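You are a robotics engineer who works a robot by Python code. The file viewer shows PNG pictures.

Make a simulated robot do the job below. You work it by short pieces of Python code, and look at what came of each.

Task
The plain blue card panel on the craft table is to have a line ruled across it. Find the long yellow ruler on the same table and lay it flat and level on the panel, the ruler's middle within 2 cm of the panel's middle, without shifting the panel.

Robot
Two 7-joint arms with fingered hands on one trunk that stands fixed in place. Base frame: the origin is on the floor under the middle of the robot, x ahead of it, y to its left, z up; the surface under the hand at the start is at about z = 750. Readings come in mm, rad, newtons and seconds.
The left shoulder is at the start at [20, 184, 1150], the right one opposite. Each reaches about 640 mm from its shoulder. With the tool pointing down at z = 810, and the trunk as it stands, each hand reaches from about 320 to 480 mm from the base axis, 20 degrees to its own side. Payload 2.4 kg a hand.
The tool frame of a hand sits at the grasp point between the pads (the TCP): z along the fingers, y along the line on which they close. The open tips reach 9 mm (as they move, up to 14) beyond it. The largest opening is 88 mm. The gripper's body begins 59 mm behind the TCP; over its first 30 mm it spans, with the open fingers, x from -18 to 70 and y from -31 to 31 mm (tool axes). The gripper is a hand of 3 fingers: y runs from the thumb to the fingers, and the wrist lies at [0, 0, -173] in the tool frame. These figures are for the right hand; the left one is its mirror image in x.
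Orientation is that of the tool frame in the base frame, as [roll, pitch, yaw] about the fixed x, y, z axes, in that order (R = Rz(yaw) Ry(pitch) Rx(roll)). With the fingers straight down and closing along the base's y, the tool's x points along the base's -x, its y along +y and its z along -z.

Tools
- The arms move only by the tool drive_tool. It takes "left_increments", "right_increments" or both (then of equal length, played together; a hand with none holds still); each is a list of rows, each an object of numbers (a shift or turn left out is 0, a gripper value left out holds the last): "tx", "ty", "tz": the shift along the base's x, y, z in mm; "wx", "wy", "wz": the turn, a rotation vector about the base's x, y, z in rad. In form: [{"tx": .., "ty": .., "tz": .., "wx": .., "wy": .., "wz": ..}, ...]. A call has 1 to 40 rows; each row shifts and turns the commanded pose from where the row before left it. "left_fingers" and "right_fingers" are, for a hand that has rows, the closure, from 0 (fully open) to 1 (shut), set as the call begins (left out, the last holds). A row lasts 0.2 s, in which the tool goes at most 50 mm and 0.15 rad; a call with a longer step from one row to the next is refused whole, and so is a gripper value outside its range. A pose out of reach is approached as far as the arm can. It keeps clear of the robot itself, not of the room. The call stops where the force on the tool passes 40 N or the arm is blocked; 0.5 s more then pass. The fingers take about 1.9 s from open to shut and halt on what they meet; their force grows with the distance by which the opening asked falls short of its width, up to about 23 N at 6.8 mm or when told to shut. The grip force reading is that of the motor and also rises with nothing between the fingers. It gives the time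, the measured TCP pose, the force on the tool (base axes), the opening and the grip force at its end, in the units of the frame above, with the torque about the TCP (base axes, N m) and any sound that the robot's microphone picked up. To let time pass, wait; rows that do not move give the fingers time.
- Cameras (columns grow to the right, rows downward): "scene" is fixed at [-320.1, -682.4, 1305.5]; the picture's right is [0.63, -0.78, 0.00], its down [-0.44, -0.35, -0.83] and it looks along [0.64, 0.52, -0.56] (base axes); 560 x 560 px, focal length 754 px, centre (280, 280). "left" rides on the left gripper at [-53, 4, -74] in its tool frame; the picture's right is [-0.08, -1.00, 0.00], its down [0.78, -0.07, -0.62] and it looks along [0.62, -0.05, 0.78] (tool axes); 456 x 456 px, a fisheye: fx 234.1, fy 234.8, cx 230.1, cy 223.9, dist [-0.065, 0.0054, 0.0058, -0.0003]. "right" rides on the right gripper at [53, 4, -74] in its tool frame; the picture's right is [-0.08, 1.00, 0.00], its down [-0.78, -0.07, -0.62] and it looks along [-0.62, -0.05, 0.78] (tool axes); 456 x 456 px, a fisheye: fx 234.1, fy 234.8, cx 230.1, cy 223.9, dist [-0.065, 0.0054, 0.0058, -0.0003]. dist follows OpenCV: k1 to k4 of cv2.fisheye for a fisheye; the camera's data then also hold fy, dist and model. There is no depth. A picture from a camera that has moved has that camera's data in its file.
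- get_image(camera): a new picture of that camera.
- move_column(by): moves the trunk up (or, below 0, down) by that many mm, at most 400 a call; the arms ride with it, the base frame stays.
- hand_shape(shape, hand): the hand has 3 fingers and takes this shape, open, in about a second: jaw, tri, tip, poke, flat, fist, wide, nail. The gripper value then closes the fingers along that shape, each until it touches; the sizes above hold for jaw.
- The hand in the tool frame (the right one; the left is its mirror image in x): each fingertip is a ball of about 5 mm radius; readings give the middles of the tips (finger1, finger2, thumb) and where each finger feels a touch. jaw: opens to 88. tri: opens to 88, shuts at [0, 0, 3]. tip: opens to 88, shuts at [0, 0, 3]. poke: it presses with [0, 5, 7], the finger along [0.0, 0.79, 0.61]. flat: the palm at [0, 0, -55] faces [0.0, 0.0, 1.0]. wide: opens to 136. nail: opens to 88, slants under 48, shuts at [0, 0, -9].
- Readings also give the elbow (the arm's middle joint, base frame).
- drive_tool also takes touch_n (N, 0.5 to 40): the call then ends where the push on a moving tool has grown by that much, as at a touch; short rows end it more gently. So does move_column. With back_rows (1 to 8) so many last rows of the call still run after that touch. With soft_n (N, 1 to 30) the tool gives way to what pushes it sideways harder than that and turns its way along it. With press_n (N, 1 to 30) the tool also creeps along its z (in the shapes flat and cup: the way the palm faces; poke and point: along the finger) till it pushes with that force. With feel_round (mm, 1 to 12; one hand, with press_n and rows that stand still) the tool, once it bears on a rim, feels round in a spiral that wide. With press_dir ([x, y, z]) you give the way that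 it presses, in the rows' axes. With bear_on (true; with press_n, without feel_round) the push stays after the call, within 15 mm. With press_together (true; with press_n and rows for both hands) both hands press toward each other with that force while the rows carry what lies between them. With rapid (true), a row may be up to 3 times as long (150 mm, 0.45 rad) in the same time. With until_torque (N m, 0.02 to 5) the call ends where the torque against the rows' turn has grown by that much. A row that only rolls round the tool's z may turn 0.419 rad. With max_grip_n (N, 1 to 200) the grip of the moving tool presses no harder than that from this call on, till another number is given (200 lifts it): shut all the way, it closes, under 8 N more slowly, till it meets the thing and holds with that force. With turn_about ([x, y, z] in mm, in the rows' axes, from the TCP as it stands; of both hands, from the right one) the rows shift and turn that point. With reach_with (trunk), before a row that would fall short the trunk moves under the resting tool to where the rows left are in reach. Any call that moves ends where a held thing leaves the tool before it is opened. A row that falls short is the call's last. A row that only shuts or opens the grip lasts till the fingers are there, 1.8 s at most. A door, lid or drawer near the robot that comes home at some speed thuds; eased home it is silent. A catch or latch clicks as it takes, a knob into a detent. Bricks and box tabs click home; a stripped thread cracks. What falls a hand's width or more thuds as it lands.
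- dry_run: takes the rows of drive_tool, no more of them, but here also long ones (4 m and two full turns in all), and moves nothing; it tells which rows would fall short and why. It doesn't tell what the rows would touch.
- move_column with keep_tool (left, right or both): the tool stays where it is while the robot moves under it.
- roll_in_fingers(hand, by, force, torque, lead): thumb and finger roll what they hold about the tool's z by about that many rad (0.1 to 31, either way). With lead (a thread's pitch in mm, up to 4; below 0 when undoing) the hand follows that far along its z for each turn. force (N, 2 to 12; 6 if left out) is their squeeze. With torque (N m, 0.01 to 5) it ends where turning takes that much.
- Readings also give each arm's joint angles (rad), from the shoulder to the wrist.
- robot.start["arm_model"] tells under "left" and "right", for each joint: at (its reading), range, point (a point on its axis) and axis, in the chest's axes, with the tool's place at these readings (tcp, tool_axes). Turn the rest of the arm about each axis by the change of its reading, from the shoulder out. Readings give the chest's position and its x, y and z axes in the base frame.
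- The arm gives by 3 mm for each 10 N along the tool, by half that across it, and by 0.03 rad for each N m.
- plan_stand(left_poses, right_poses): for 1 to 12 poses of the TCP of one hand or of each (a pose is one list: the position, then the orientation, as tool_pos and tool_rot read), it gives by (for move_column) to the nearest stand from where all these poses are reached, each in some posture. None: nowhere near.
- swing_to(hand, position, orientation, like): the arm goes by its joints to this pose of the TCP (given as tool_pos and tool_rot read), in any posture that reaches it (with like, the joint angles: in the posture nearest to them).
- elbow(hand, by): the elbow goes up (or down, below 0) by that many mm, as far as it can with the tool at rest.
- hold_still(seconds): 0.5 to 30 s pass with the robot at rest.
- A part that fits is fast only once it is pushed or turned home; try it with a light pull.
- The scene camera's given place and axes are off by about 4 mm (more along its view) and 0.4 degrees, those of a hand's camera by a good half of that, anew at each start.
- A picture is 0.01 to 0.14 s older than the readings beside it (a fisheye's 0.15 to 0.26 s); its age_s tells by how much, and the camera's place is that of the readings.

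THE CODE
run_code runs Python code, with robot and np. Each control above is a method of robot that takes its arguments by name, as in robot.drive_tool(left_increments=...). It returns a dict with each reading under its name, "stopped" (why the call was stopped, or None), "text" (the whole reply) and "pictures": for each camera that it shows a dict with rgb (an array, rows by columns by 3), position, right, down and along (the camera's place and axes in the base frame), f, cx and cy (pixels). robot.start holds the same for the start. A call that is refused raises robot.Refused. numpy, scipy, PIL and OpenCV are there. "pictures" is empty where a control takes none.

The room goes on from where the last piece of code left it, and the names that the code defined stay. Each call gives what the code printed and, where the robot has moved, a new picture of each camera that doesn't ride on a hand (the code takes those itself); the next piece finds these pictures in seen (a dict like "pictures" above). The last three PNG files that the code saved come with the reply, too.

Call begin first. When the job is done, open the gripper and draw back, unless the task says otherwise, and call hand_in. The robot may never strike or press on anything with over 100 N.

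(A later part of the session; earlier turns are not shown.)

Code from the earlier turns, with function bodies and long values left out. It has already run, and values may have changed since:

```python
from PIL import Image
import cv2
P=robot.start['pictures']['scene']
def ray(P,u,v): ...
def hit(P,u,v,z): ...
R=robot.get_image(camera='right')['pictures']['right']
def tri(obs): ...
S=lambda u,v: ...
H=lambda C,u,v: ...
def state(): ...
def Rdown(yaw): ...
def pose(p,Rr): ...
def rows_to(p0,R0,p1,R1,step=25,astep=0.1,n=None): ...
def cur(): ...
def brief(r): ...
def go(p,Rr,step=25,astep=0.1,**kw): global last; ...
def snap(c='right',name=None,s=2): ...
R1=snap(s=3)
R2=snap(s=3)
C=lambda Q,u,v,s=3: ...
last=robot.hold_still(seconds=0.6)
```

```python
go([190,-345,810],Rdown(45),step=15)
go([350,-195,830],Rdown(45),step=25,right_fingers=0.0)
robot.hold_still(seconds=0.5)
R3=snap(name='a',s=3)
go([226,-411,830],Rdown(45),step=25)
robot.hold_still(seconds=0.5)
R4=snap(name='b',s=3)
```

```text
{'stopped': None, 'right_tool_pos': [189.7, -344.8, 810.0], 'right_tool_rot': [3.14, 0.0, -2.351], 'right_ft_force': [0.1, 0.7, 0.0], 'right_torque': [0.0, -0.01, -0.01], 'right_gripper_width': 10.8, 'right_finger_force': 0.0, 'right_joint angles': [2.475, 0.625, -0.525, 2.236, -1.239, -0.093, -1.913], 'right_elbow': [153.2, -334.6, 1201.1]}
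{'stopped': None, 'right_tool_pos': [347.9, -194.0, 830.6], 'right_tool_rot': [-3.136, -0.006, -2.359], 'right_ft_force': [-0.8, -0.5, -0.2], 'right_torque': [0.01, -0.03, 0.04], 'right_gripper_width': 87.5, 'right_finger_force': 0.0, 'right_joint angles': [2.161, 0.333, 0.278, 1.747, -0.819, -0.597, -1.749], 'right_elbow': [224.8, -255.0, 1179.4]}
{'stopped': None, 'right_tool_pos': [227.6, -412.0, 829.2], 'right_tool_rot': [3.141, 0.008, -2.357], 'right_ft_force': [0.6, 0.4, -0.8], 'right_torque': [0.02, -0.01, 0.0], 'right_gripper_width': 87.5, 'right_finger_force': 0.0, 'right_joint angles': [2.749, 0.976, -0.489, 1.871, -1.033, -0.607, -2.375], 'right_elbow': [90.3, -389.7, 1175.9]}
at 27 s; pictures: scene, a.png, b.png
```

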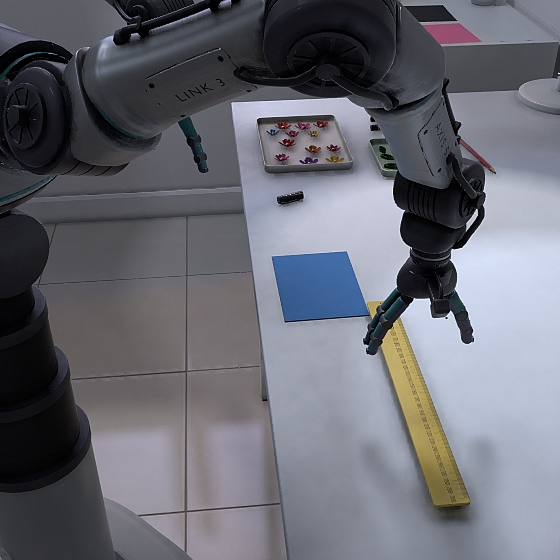

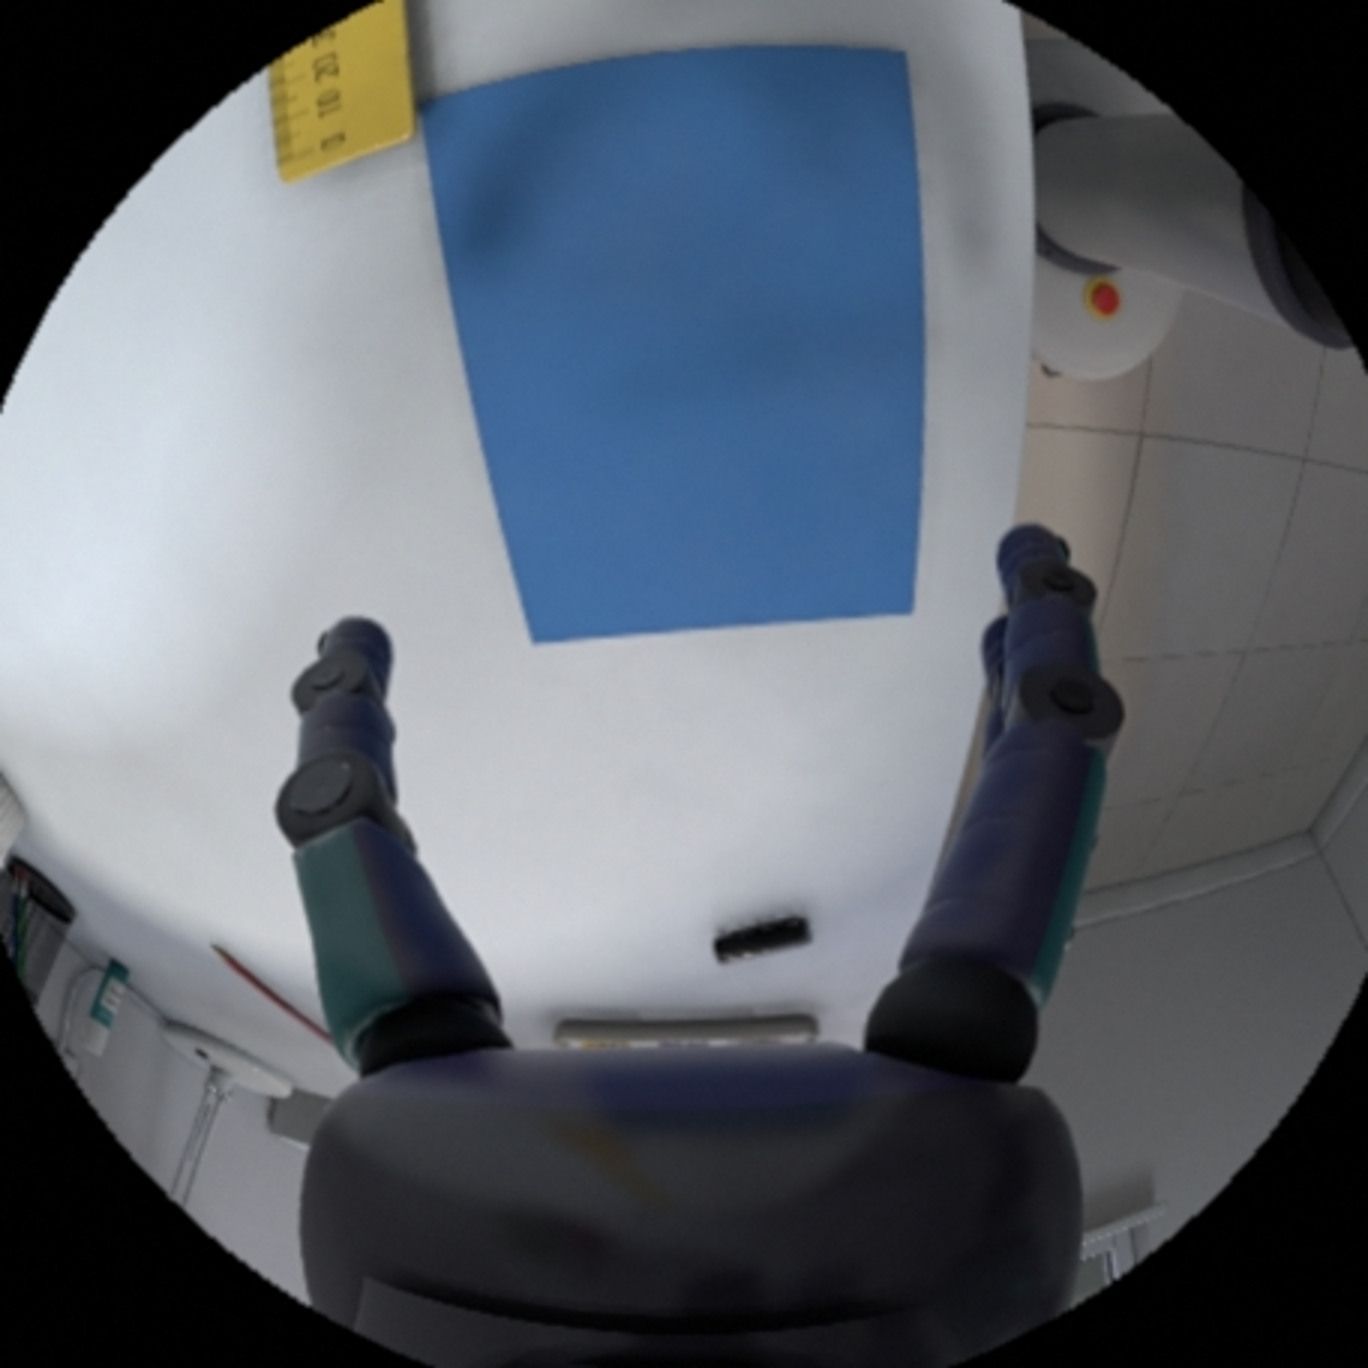

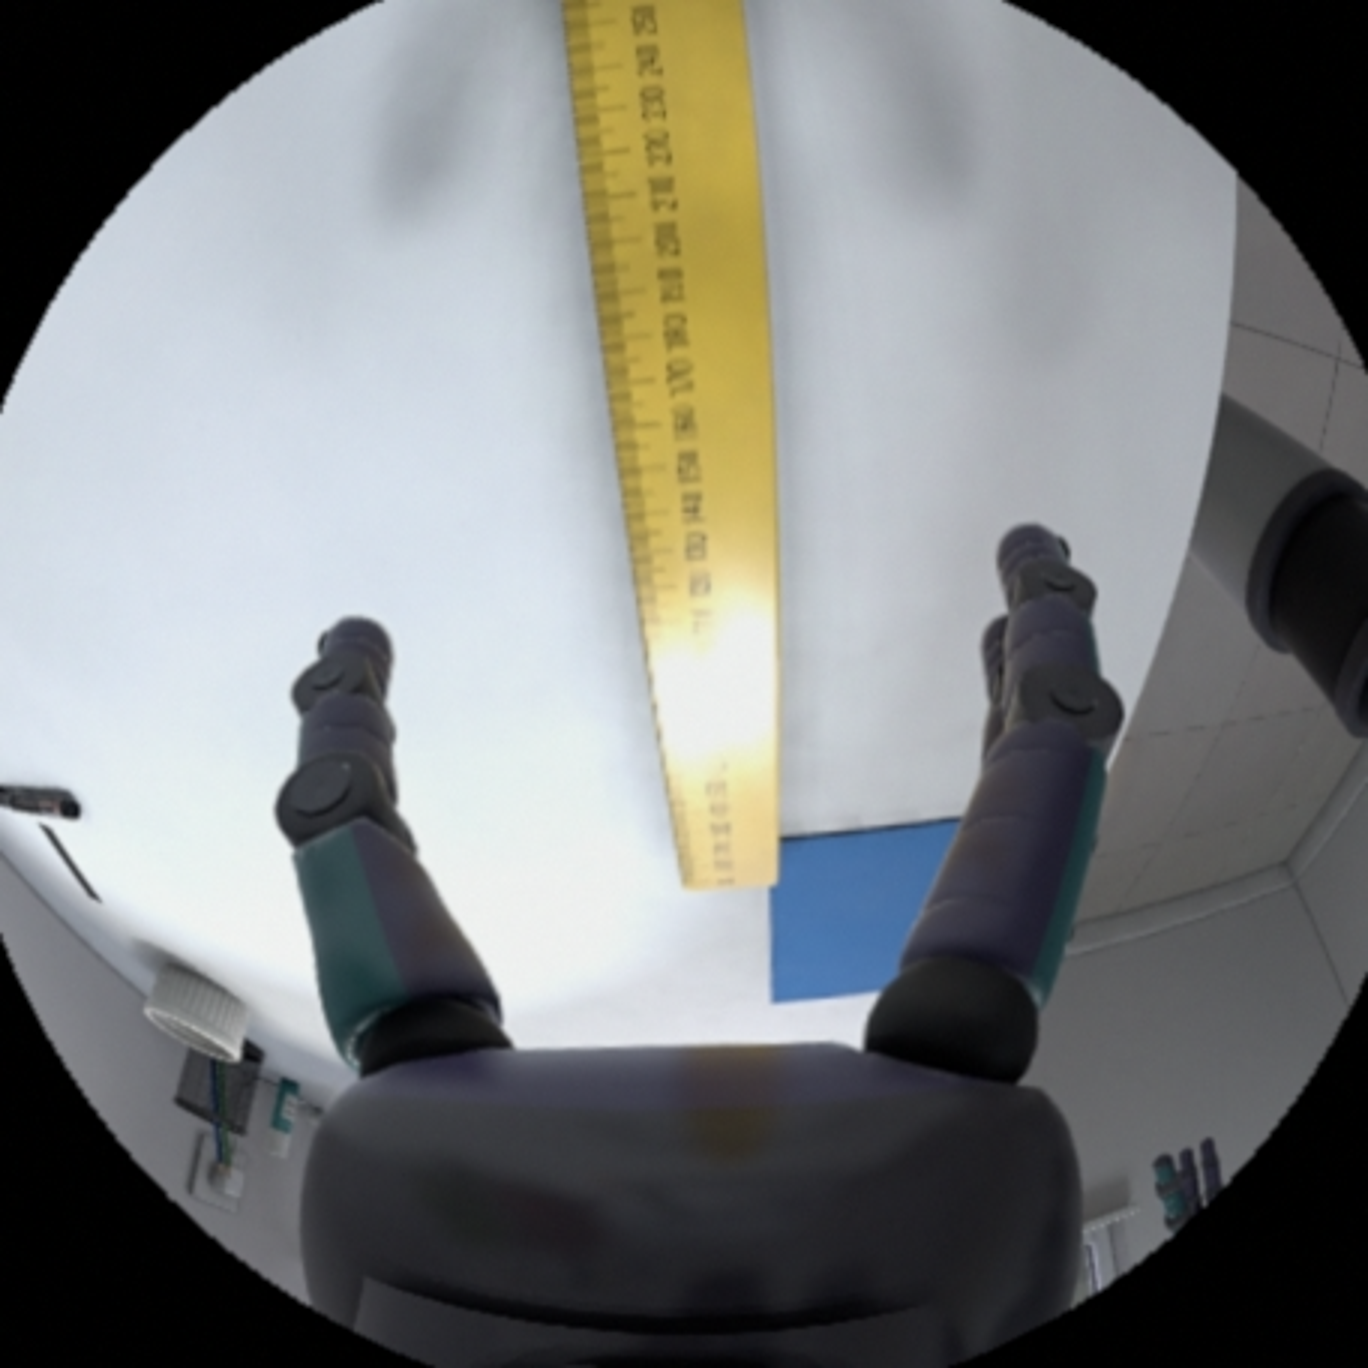

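```python
def proj(Q,X):
    X=np.asarray(X,float).reshape(-1,3)-np.array(Q['position'])
    Xc=np.stack([X@np.array(Q[k]) for k in ('right','down','along')],1)
    if Q.get('dist') is not None:
        r=np.hypot(Xc[:,0],Xc[:,1]);th=np.arctan2(r,Xc[:,2]);k=Q['dist']
        td=th*(1+k[0]*th**2+k[1]*th**4+k[2]*th**6+k[3]*th**8)
        return np.stack([Q['cx']+Q['f']*td*Xc[:,0]/r,Q['cy']+Q['fy']*td*Xc[:,1]/r],1)
    return np.stack([Q['cx']+Q['f']*Xc[:,0]/Xc[:,2],Q['cy']+Q['f']*Xc[:,1]/Xc[:,2]],1)
ea=np.array([1,1,0])/2**.5; eb=np.array([-1,1,0])/2**.5
def ortho(Q,c,z,A=180,B=50,s=4):
    a=np.arange(-A*s,A*s)/s;b=-np.arange(-B*s,B*s)/s
    aa,bb=np.meshgrid(a,b)
    X=np.array([c[0],c[1],z])+aa[...,None]*ea+bb[...,None]*eb
    uv=proj(Q,X).reshape(*aa.shape,2).astype(np.float32)
    im=cv2.remap(Q['rgb'],uv[...,0],uv[...,1],cv2.INTER_CUBIC)
    im=np.ascontiguousarray(im)
    cv2.drawMarker(im,(A*s,B*s),(255,0,0),cv2.MARKER_CROSS,30,1)
    return im
pc=np.array([hit(*C(R3,*uv),751.5) for uv in [(423,102),(906,50),(914,612),(532,644)]]);print(pc.round(1),pc.mean(0))
for z in [762,764]:
    print(z,[ (round(hit(*C(R4,*uv),z)@ea,1),round(hit(*C(R4,*uv),z)@eb,1)) for uv in [(563,10),(745,10),(598,330),(773,330),(635,590),(778,590),(683,888),(778,886),(688,465)]])
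    print([ (round(hit(*C(R3,*uv),z)@ea,1),round(hit(*C(R3,*uv),z)@eb,1)) for uv in [(283,184),(415,138)]])
print(tri([C(R3,283,184),C(R4,683,888)]),tri([C(R3,415,138),C(R4,778,886)]))
print(np.array([226,-411,0])@ea,np.array([226,-411,0])@eb)
Image.fromarray(np.vstack([ortho(Q,[226,-411],763,B=35) for Q in (R4,P,R,R2)])).save('o.png')
```

```text
[[ 319.1 -297.   751.5]
 [ 244.1 -224.9  751.5]
 [ 346.3 -119.3  751.5]
 [ 422.3 -191.7  751.5]] [ 332.93610829 -208.25028486  751.5       ]
762 [(np.float64(-234.9), np.float64(-468.4)), (np.float64(-230.3), np.float64(-434.1)), (np.float64(-160.9), np.float64(-469.1)), (np.float64(-157.7), np.float64(-434.2)), (np.float64(-98.0), np.float64(-469.2)), (np.float64(-95.1), np.float64(-435.3)), (np.float64(26.5), np.float64(-469.6)), (np.float64(29.0), np.float64(-435.4)), (np.float64(-128.6), np.float64(-453.8))]
[(np.float64(25.8), np.float64(-467.9)), (np.float64(26.6), np.float64(-434.5))]
764 [(np.float64(-234.2), np.float64(-468.1)), (np.float64(-229.7), np.float64(-434.3)), (np.float64(-161.2), np.float64(-468.8)), (np.float64(-158.1), np.float64(-434.4)), (np.float64(-99.2), np.float64(-468.9)), (np.float64(-96.4), np.float64(-435.5)), (np.float64(23.5), np.float64(-469.3)), (np.float64(26.0), np.float64(-435.6)), (np.float64(-129.4), np.float64(-453.7))]
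[(np.float64(26.2), np.float64(-466.7)), (np.float64(27.0), np.float64(-433.7))]
(array([ 349.8, -313.3,  761.9]), [0.8, 0.8]) (array([ 326.6, -288.4,  763. ]), [0.8, 0.8])
-130.8147545195113 -450.4270196158307
at 27 s; pictures: o.png
```

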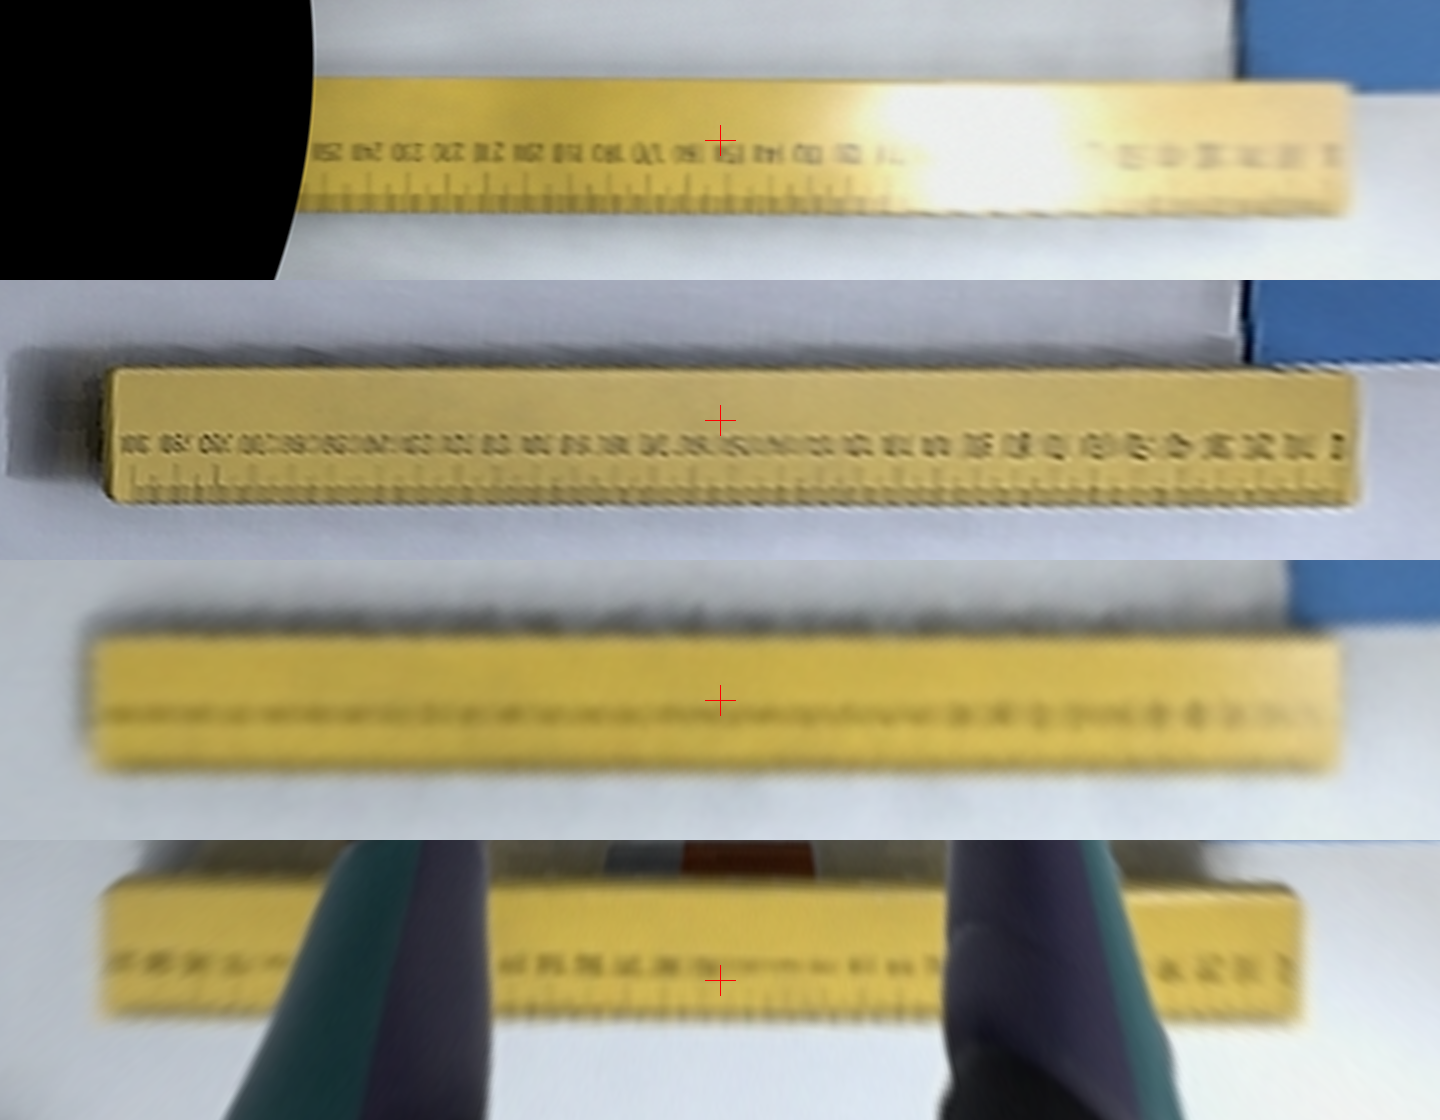

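```python
rc=np.array([227.8,-411.0])
go([*rc,795],Rdown(45),step=8,right_fingers=0.95)
go([*rc,779],Rdown(45),step=4)
R5=snap(name='a',s=3)
last=robot.drive_tool(right_increments=[{'tz':-0.6}]*20,touch_n=1.5); brief(last); print(last['right_fingertips'],last.get('right_touch'))
last=robot.hold_still(seconds=0.6); brief(last); print(last['right_mean force'],last['right_fingertips'],last.get('right_touch'))
R6=snap(name='b',s=3)
```

```text
{'stopped': None, 'right_tool_pos': [227.0, -411.5, 794.7], 'right_tool_rot': [3.14, 0.0, -2.357], 'right_ft_force': [-0.1, 0.2, 0.3], 'right_torque': [0.0, -0.02, 0.0], 'right_gripper_width': 26.0, 'right_finger_force': 0.0, 'right_joint angles': [2.545, 1.019, -0.379, 1.817, -1.098, -0.527, -2.314], 'right_elbow': [104.6, -389.8, 1152.4]}
{'stopped': None, 'right_tool_pos': [229.3, -411.8, 778.6], 'right_tool_rot': [3.138, 0.0, -2.357], 'right_ft_force': [0.5, 0.7, 0.7], 'right_torque': [-0.01, -0.02, 0.01], 'right_gripper_width': 4.9, 'right_finger_force': 0.1, 'right_joint angles': [2.44, 1.038, -0.312, 1.782, -1.119, -0.499, -2.297], 'right_elbow': [112.9, -395.6, 1142.0]}
{'stopped': "stopped in row 11 (right hand): the force on the tool changed by as much as was asked; the commanded pose now lies on the row's line, as far along as the tool got", 'right_tool_pos': [228.2, -410.2, 774.2], 'right_tool_rot': [3.14, 0.0, -2.357], 'right_ft_force': [0.8, 0.0, 2.1], 'right_torque': [0.0, -0.01, -0.02], 'right_gripper_width': 4.9, 'right_finger_force': 0.0, 'right_joint angles': [2.403, 1.044, -0.291, 1.772, -1.127, -0.485, -2.29], 'right_elbow': [114.2, -395.4, 1140.6]}
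[[8.1, 7.9, 3.1], [-7.9, 8.0, 2.4], [-0.5, -8.2, 3.5]] [None, None, [0.0, -9.0, 9.8]]
{'stopped': None, 'right_tool_pos': [228.2, -410.2, 774.2], 'right_tool_rot': [3.14, 0.0, -2.357], 'right_ft_force': [1.2, 0.1, 1.0], 'right_torque': [0.01, -0.01, 0.03], 'right_gripper_width': 4.9, 'right_finger_force': 0.1, 'right_joint angles': [2.403, 1.044, -0.291, 1.772, -1.127, -0.485, -2.29], 'right_elbow': [114.2, -395.4, 1140.6]}
[0.21, -0.46, 1.06] [[8.1, 7.9, 3.1], [-7.9, 8.0, 2.4], [-0.5, -8.2, 3.5]] [None, None, [-0.2, -8.6, 9.9]]
at 33 s; pictures: scene, a.png, b.png
```

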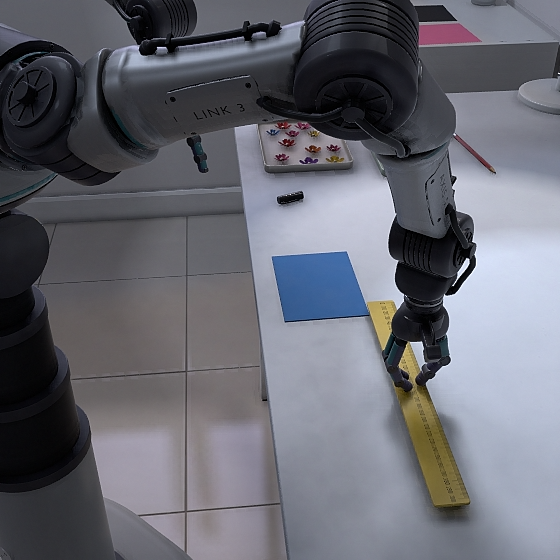

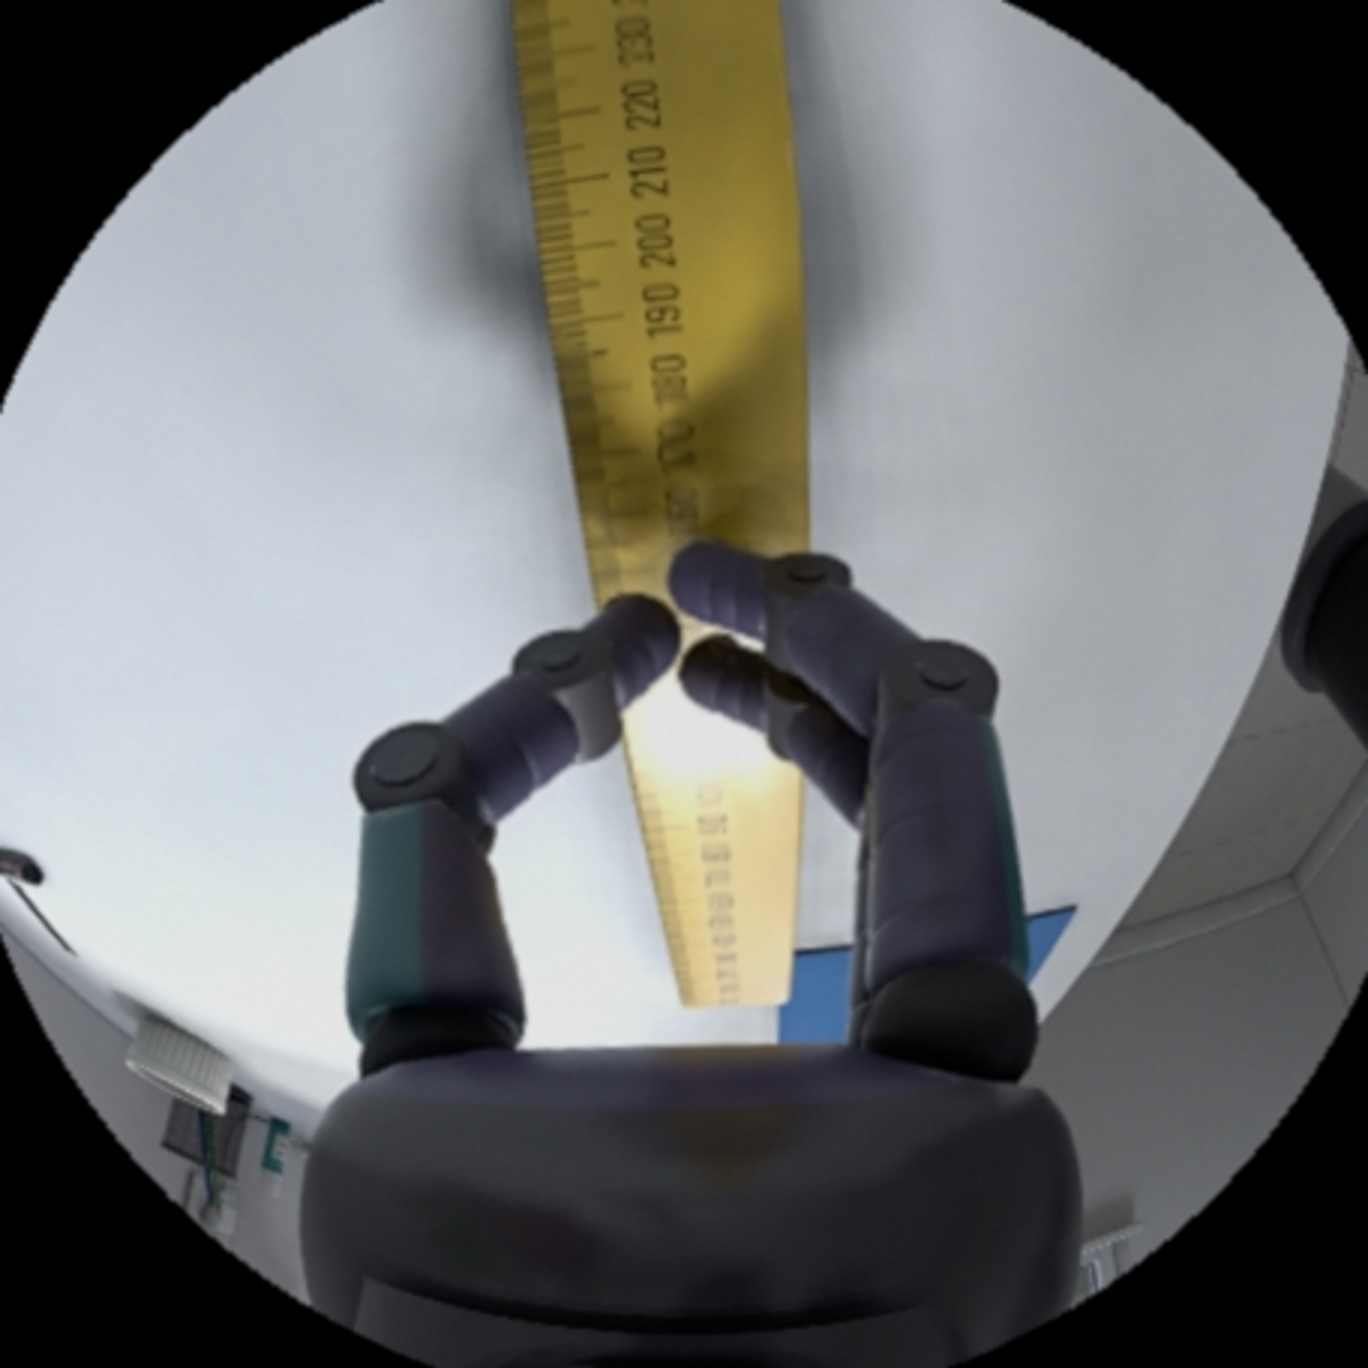

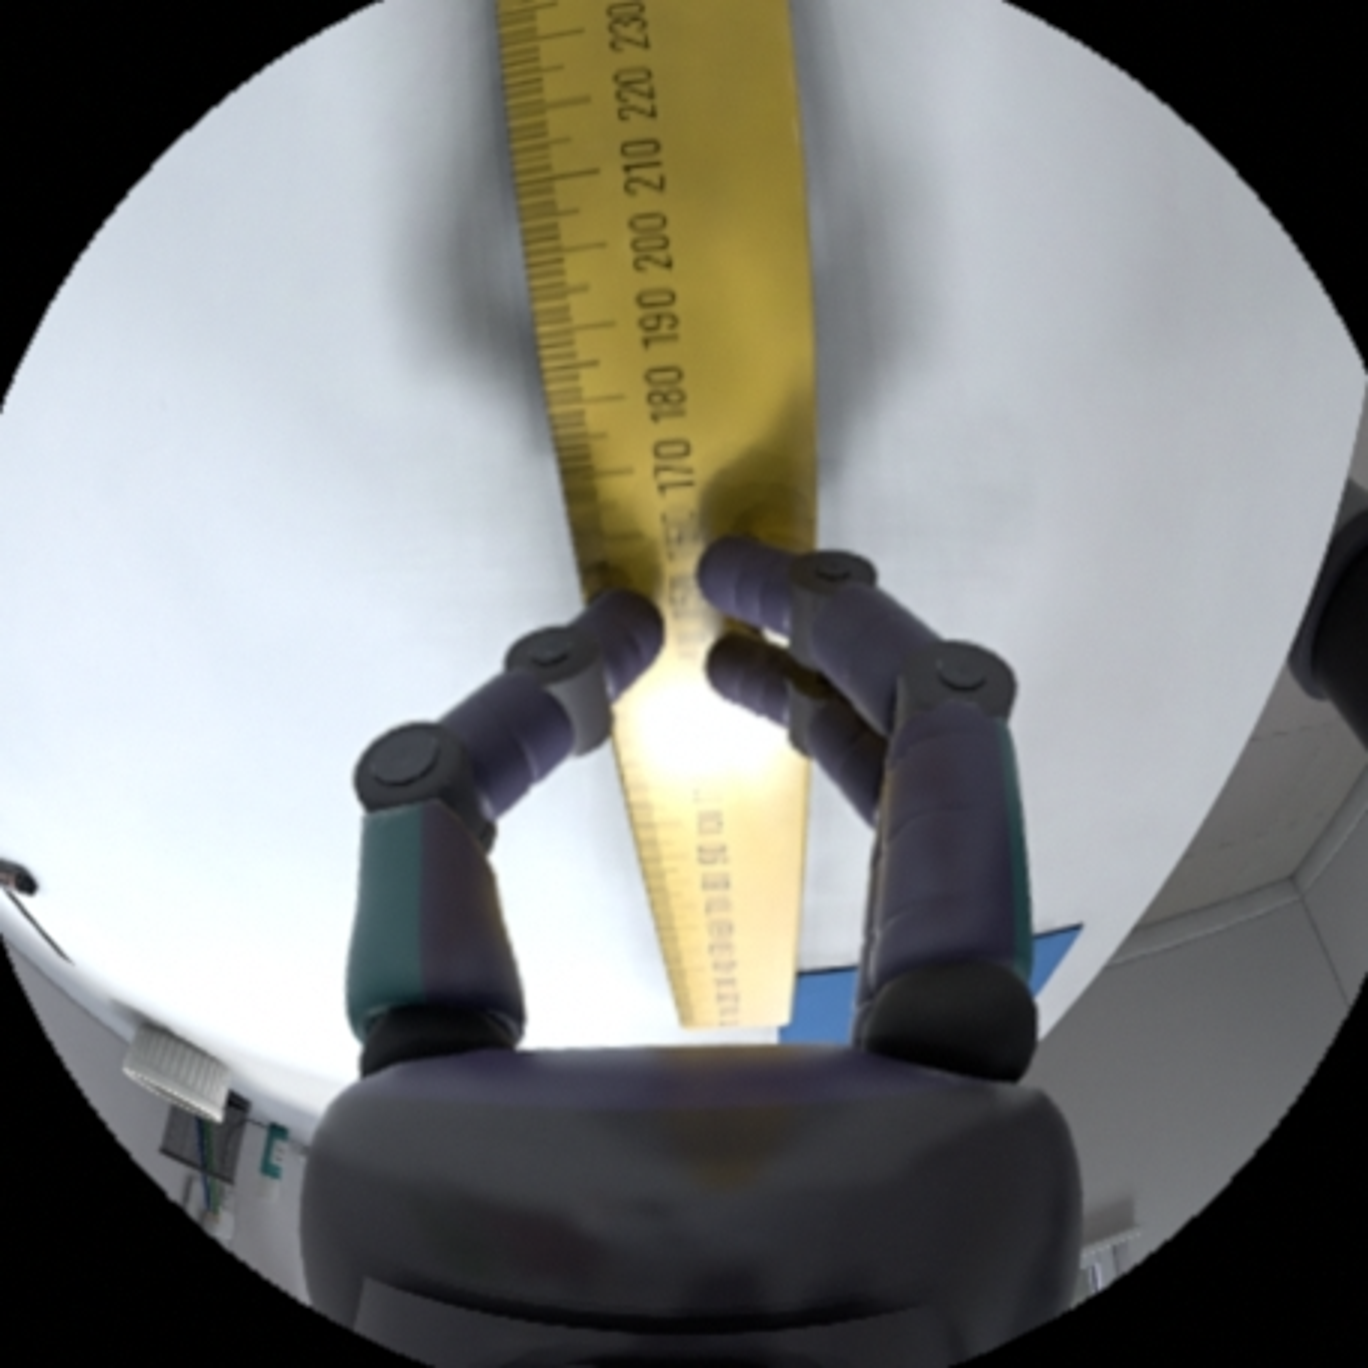

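```python
for Q,uvs in [(R6,[(500,30),(792,30),(545,390),(817,390),(682,1026),(790,1026),(620,398),(632,470),(600,172)])]:
    print([ (round(float(hit(*C(Q,*uv),765)@ea),1),round(float(hit(*C(Q,*uv),765)@eb),1)) for uv in uvs])
print(cur()[0]@ea,cur()[0]@eb)
go([*rc,786],Rdown(45),step=4)
last=robot.drive_tool(right_increments=[{}],right_fingers=0.42); brief(last)
go([*rc,766],Rdown(45),step=3,touch_n=3)
last=robot.hold_still(seconds=0.6); brief(last); print(last['right_mean force'],last['right_fingertips'],last.get('right_touch'))
R7=snap(name='b',s=3)
print([ (round(float(p@ea),1),round(float(p@eb),1)) for p in [cur()[0]]])
```

```text
[(-210.6, -466.8), (-206.1, -434.2), (-161.6, -467.0), (-158.6, -434.2), (15.9, -467.3), (21.1, -435.0), (-159.3, -458.1), (-149.6, -457.7), (-188.3, -457.2)]
-128.69343417595164 -451.4169691094919
{'stopped': None, 'right_tool_pos': [227.6, -412.1, 786.5], 'right_tool_rot': [3.14, 0.0, -2.357], 'right_ft_force': [-0.5, -0.3, 0.3], 'right_torque': [0.01, -0.01, -0.04], 'right_gripper_width': 5.1, 'right_finger_force': 0.1, 'right_joint angles': [2.485, 1.031, -0.344, 1.796, -1.108, -0.511, -2.309], 'right_elbow': [108.8, -393.5, 1145.8]}
{'stopped': None, 'right_tool_pos': [227.5, -412.0, 786.4], 'right_tool_rot': [3.14, 0.0, -2.357], 'right_ft_force': [1.1, -0.2, -0.2], 'right_torque': [-0.02, -0.02, 0.0], 'right_gripper_width': 49.8, 'right_finger_force': 0.0, 'right_joint angles': [2.485, 1.031, -0.342, 1.796, -1.108, -0.51, -2.309], 'right_elbow': [108.8, -393.5, 1145.8]}
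{'stopped': None, 'right_tool_pos': [228.5, -412.0, 766.3], 'right_tool_rot': [3.138, -0.001, -2.347], 'right_ft_force': [-0.4, 0.6, -0.1], 'right_torque': [-0.03, 0.0, 0.0], 'right_gripper_width': 50.7, 'right_finger_force': 0.1, 'right_joint angles': [2.347, 1.054, -0.257, 1.751, -1.134, -0.469, -2.295], 'right_elbow': [120.8, -394.2, 1130.5]}
{'stopped': None, 'right_tool_pos': [228.5, -412.0, 766.5], 'right_tool_rot': [3.14, -0.001, -2.347], 'right_ft_force': [0.0, 0.0, 0.0], 'right_torque': [-0.02, 0.0, 0.0], 'right_gripper_width': 50.7, 'right_finger_force': 0.0, 'right_joint angles': [2.347, 1.054, -0.257, 1.751, -1.134, -0.469, -2.295], 'right_elbow': [120.8, -394.2, 1130.5]}
[0.22, 0.01, -0.24] [[8.3, 29.8, 2.8], [-7.9, 30.5, 3.7], [0.5, -31.4, 2.3]] None
[(-129.8, -452.9)]
at 38 s; pictures: scene, b.png
```

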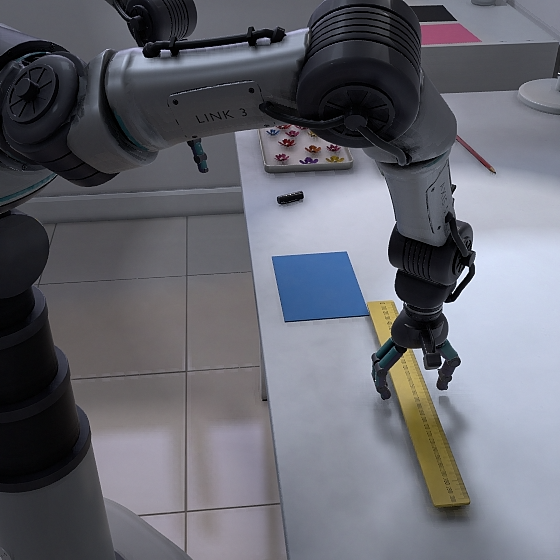

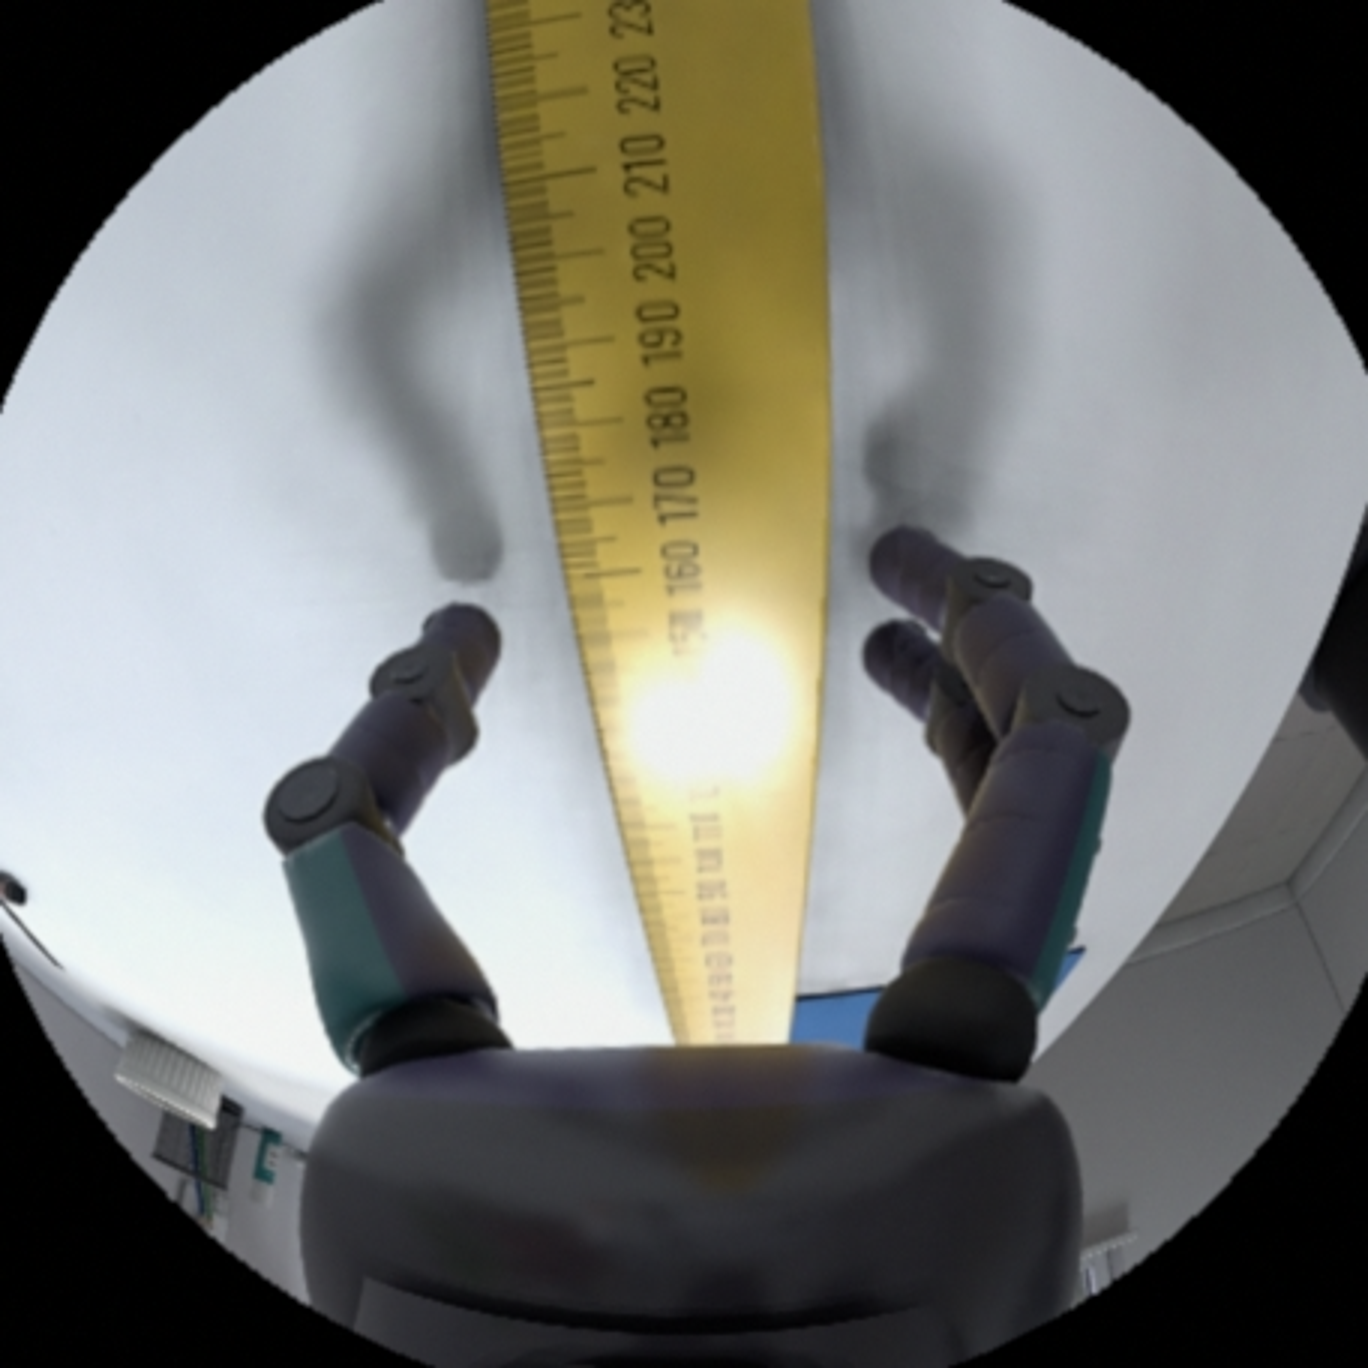

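```python
d=eb*2.4
last=robot.drive_tool(right_increments=[dict(tx=d[0]/2,ty=d[1]/2,tz=-0.2)]*2+[{}]); brief(last)
last=robot.drive_tool(right_increments=[{}]*2,right_fingers=0.55); brief(last)
R8=snap(name='a',s=3)
print([ (round(float(p@ea),1),round(float(p@eb),1)) for p in [cur()[0]]],last['right_fingertips'])
```

```text
{'stopped': None, 'right_tool_pos': [227.1, -410.0, 764.9], 'right_tool_rot': [3.14, -0.001, -2.347], 'right_ft_force': [0.3, -0.3, 0.8], 'right_torque': [-0.01, 0.02, -0.02], 'right_gripper_width': 50.7, 'right_finger_force': 0.0, 'right_joint angles': [2.346, 1.045, -0.264, 1.761, -1.14, -0.457, -2.281], 'right_elbow': [117.3, -395.6, 1131.6]}
{'stopped': None, 'right_tool_pos': [227.2, -410.0, 764.9], 'right_tool_rot': [3.14, -0.001, -2.347], 'right_ft_force': [0.0, -0.5, -0.3], 'right_torque': [0.0, 0.02, -0.03], 'right_gripper_width': 39.2, 'right_finger_force': 0.1, 'right_joint angles': [2.346, 1.045, -0.264, 1.761, -1.14, -0.457, -2.283], 'right_elbow': [117.3, -395.6, 1131.6]}
[(-129.3, -450.6)] [[8.9, 25.1, 3.2], [-7.4, 25.8, 3.1], [-0.4, -26.0, 2.1]]
at 40 s; pictures: scene, a.png
```

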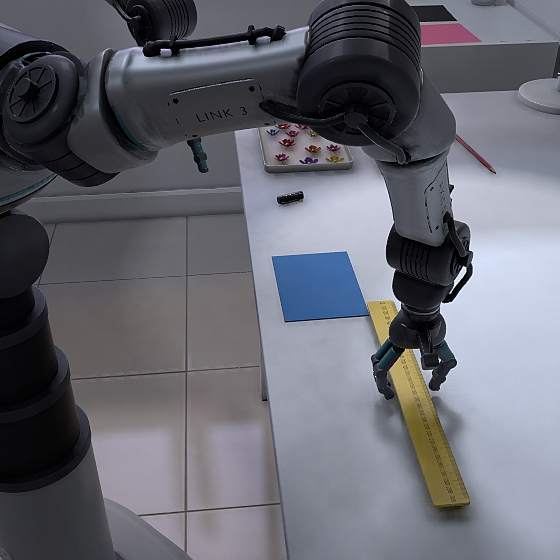

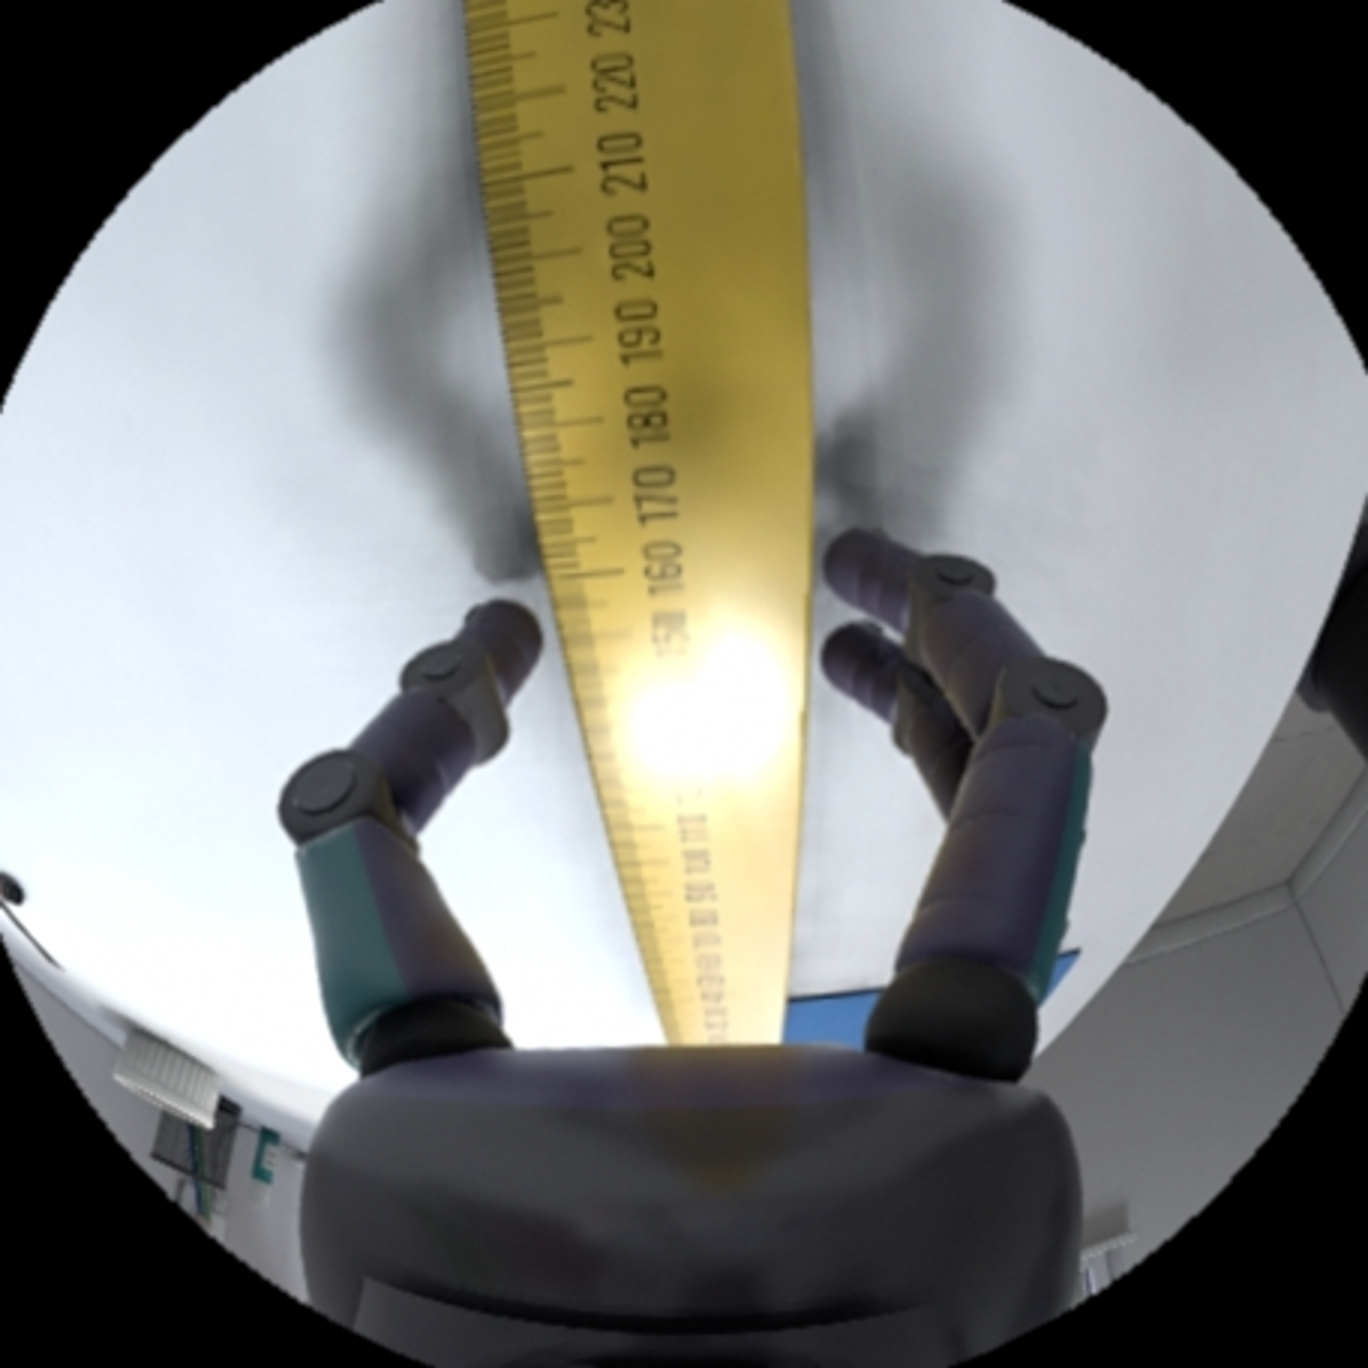

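```python
last=robot.drive_tool(right_increments=[dict(tz=0.9),{},{}]); brief(last)
last=robot.drive_tool(right_increments=[{}]*6,right_fingers=1.0,max_grip_n=6); brief(last)
last=robot.hold_still(seconds=0.6); brief(last); print(last['right_mean force'],last['right_fingertips'],last.get('right_touch'))
R8=snap(name='a',s=3)
```

```text
{'stopped': None, 'right_tool_pos': [227.8, -409.2, 765.7], 'right_tool_rot': [3.14, -0.001, -2.347], 'right_ft_force': [-0.1, -0.3, 0.3], 'right_torque': [-0.01, 0.02, 0.01], 'right_gripper_width': 39.5, 'right_finger_force': 0.0, 'right_joint angles': [2.351, 1.045, -0.265, 1.763, -1.138, -0.459, -2.283], 'right_elbow': [119.4, -393.0, 1133.9]}
{'stopped': None, 'right_tool_pos': [227.8, -409.2, 765.7], 'right_tool_rot': [3.14, -0.001, -2.347], 'right_ft_force': [-0.5, -0.4, 0.5], 'right_torque': [0.02, 0.02, 0.0], 'right_gripper_width': 29.6, 'right_finger_force': 5.8, 'right_joint angles': [2.349, 1.045, -0.265, 1.763, -1.138, -0.461, -2.285], 'right_elbow': [119.4, -393.0, 1133.9]}
{'stopped': None, 'right_tool_pos': [227.8, -409.2, 765.7], 'right_tool_rot': [3.14, -0.001, -2.347], 'right_ft_force': [0.7, 0.6, 0.1], 'right_torque': [-0.03, -0.01, -0.01], 'right_gripper_width': 29.6, 'right_finger_force': 6.1, 'right_joint angles': [2.349, 1.045, -0.265, 1.763, -1.138, -0.461, -2.285], 'right_elbow': [119.4, -393.0, 1133.9]}
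[0.53, -0.31, 0.32] [[7.7, 20.5, 3.9], [-8.4, 20.6, 3.8], [-0.2, -19.4, 2.9]] [[7.7, 16.7, 3.7], [-8.3, 16.8, 3.9], [-0.2, -17.0, 3.3]]
at 43 s; pictures: scene, a.png
```

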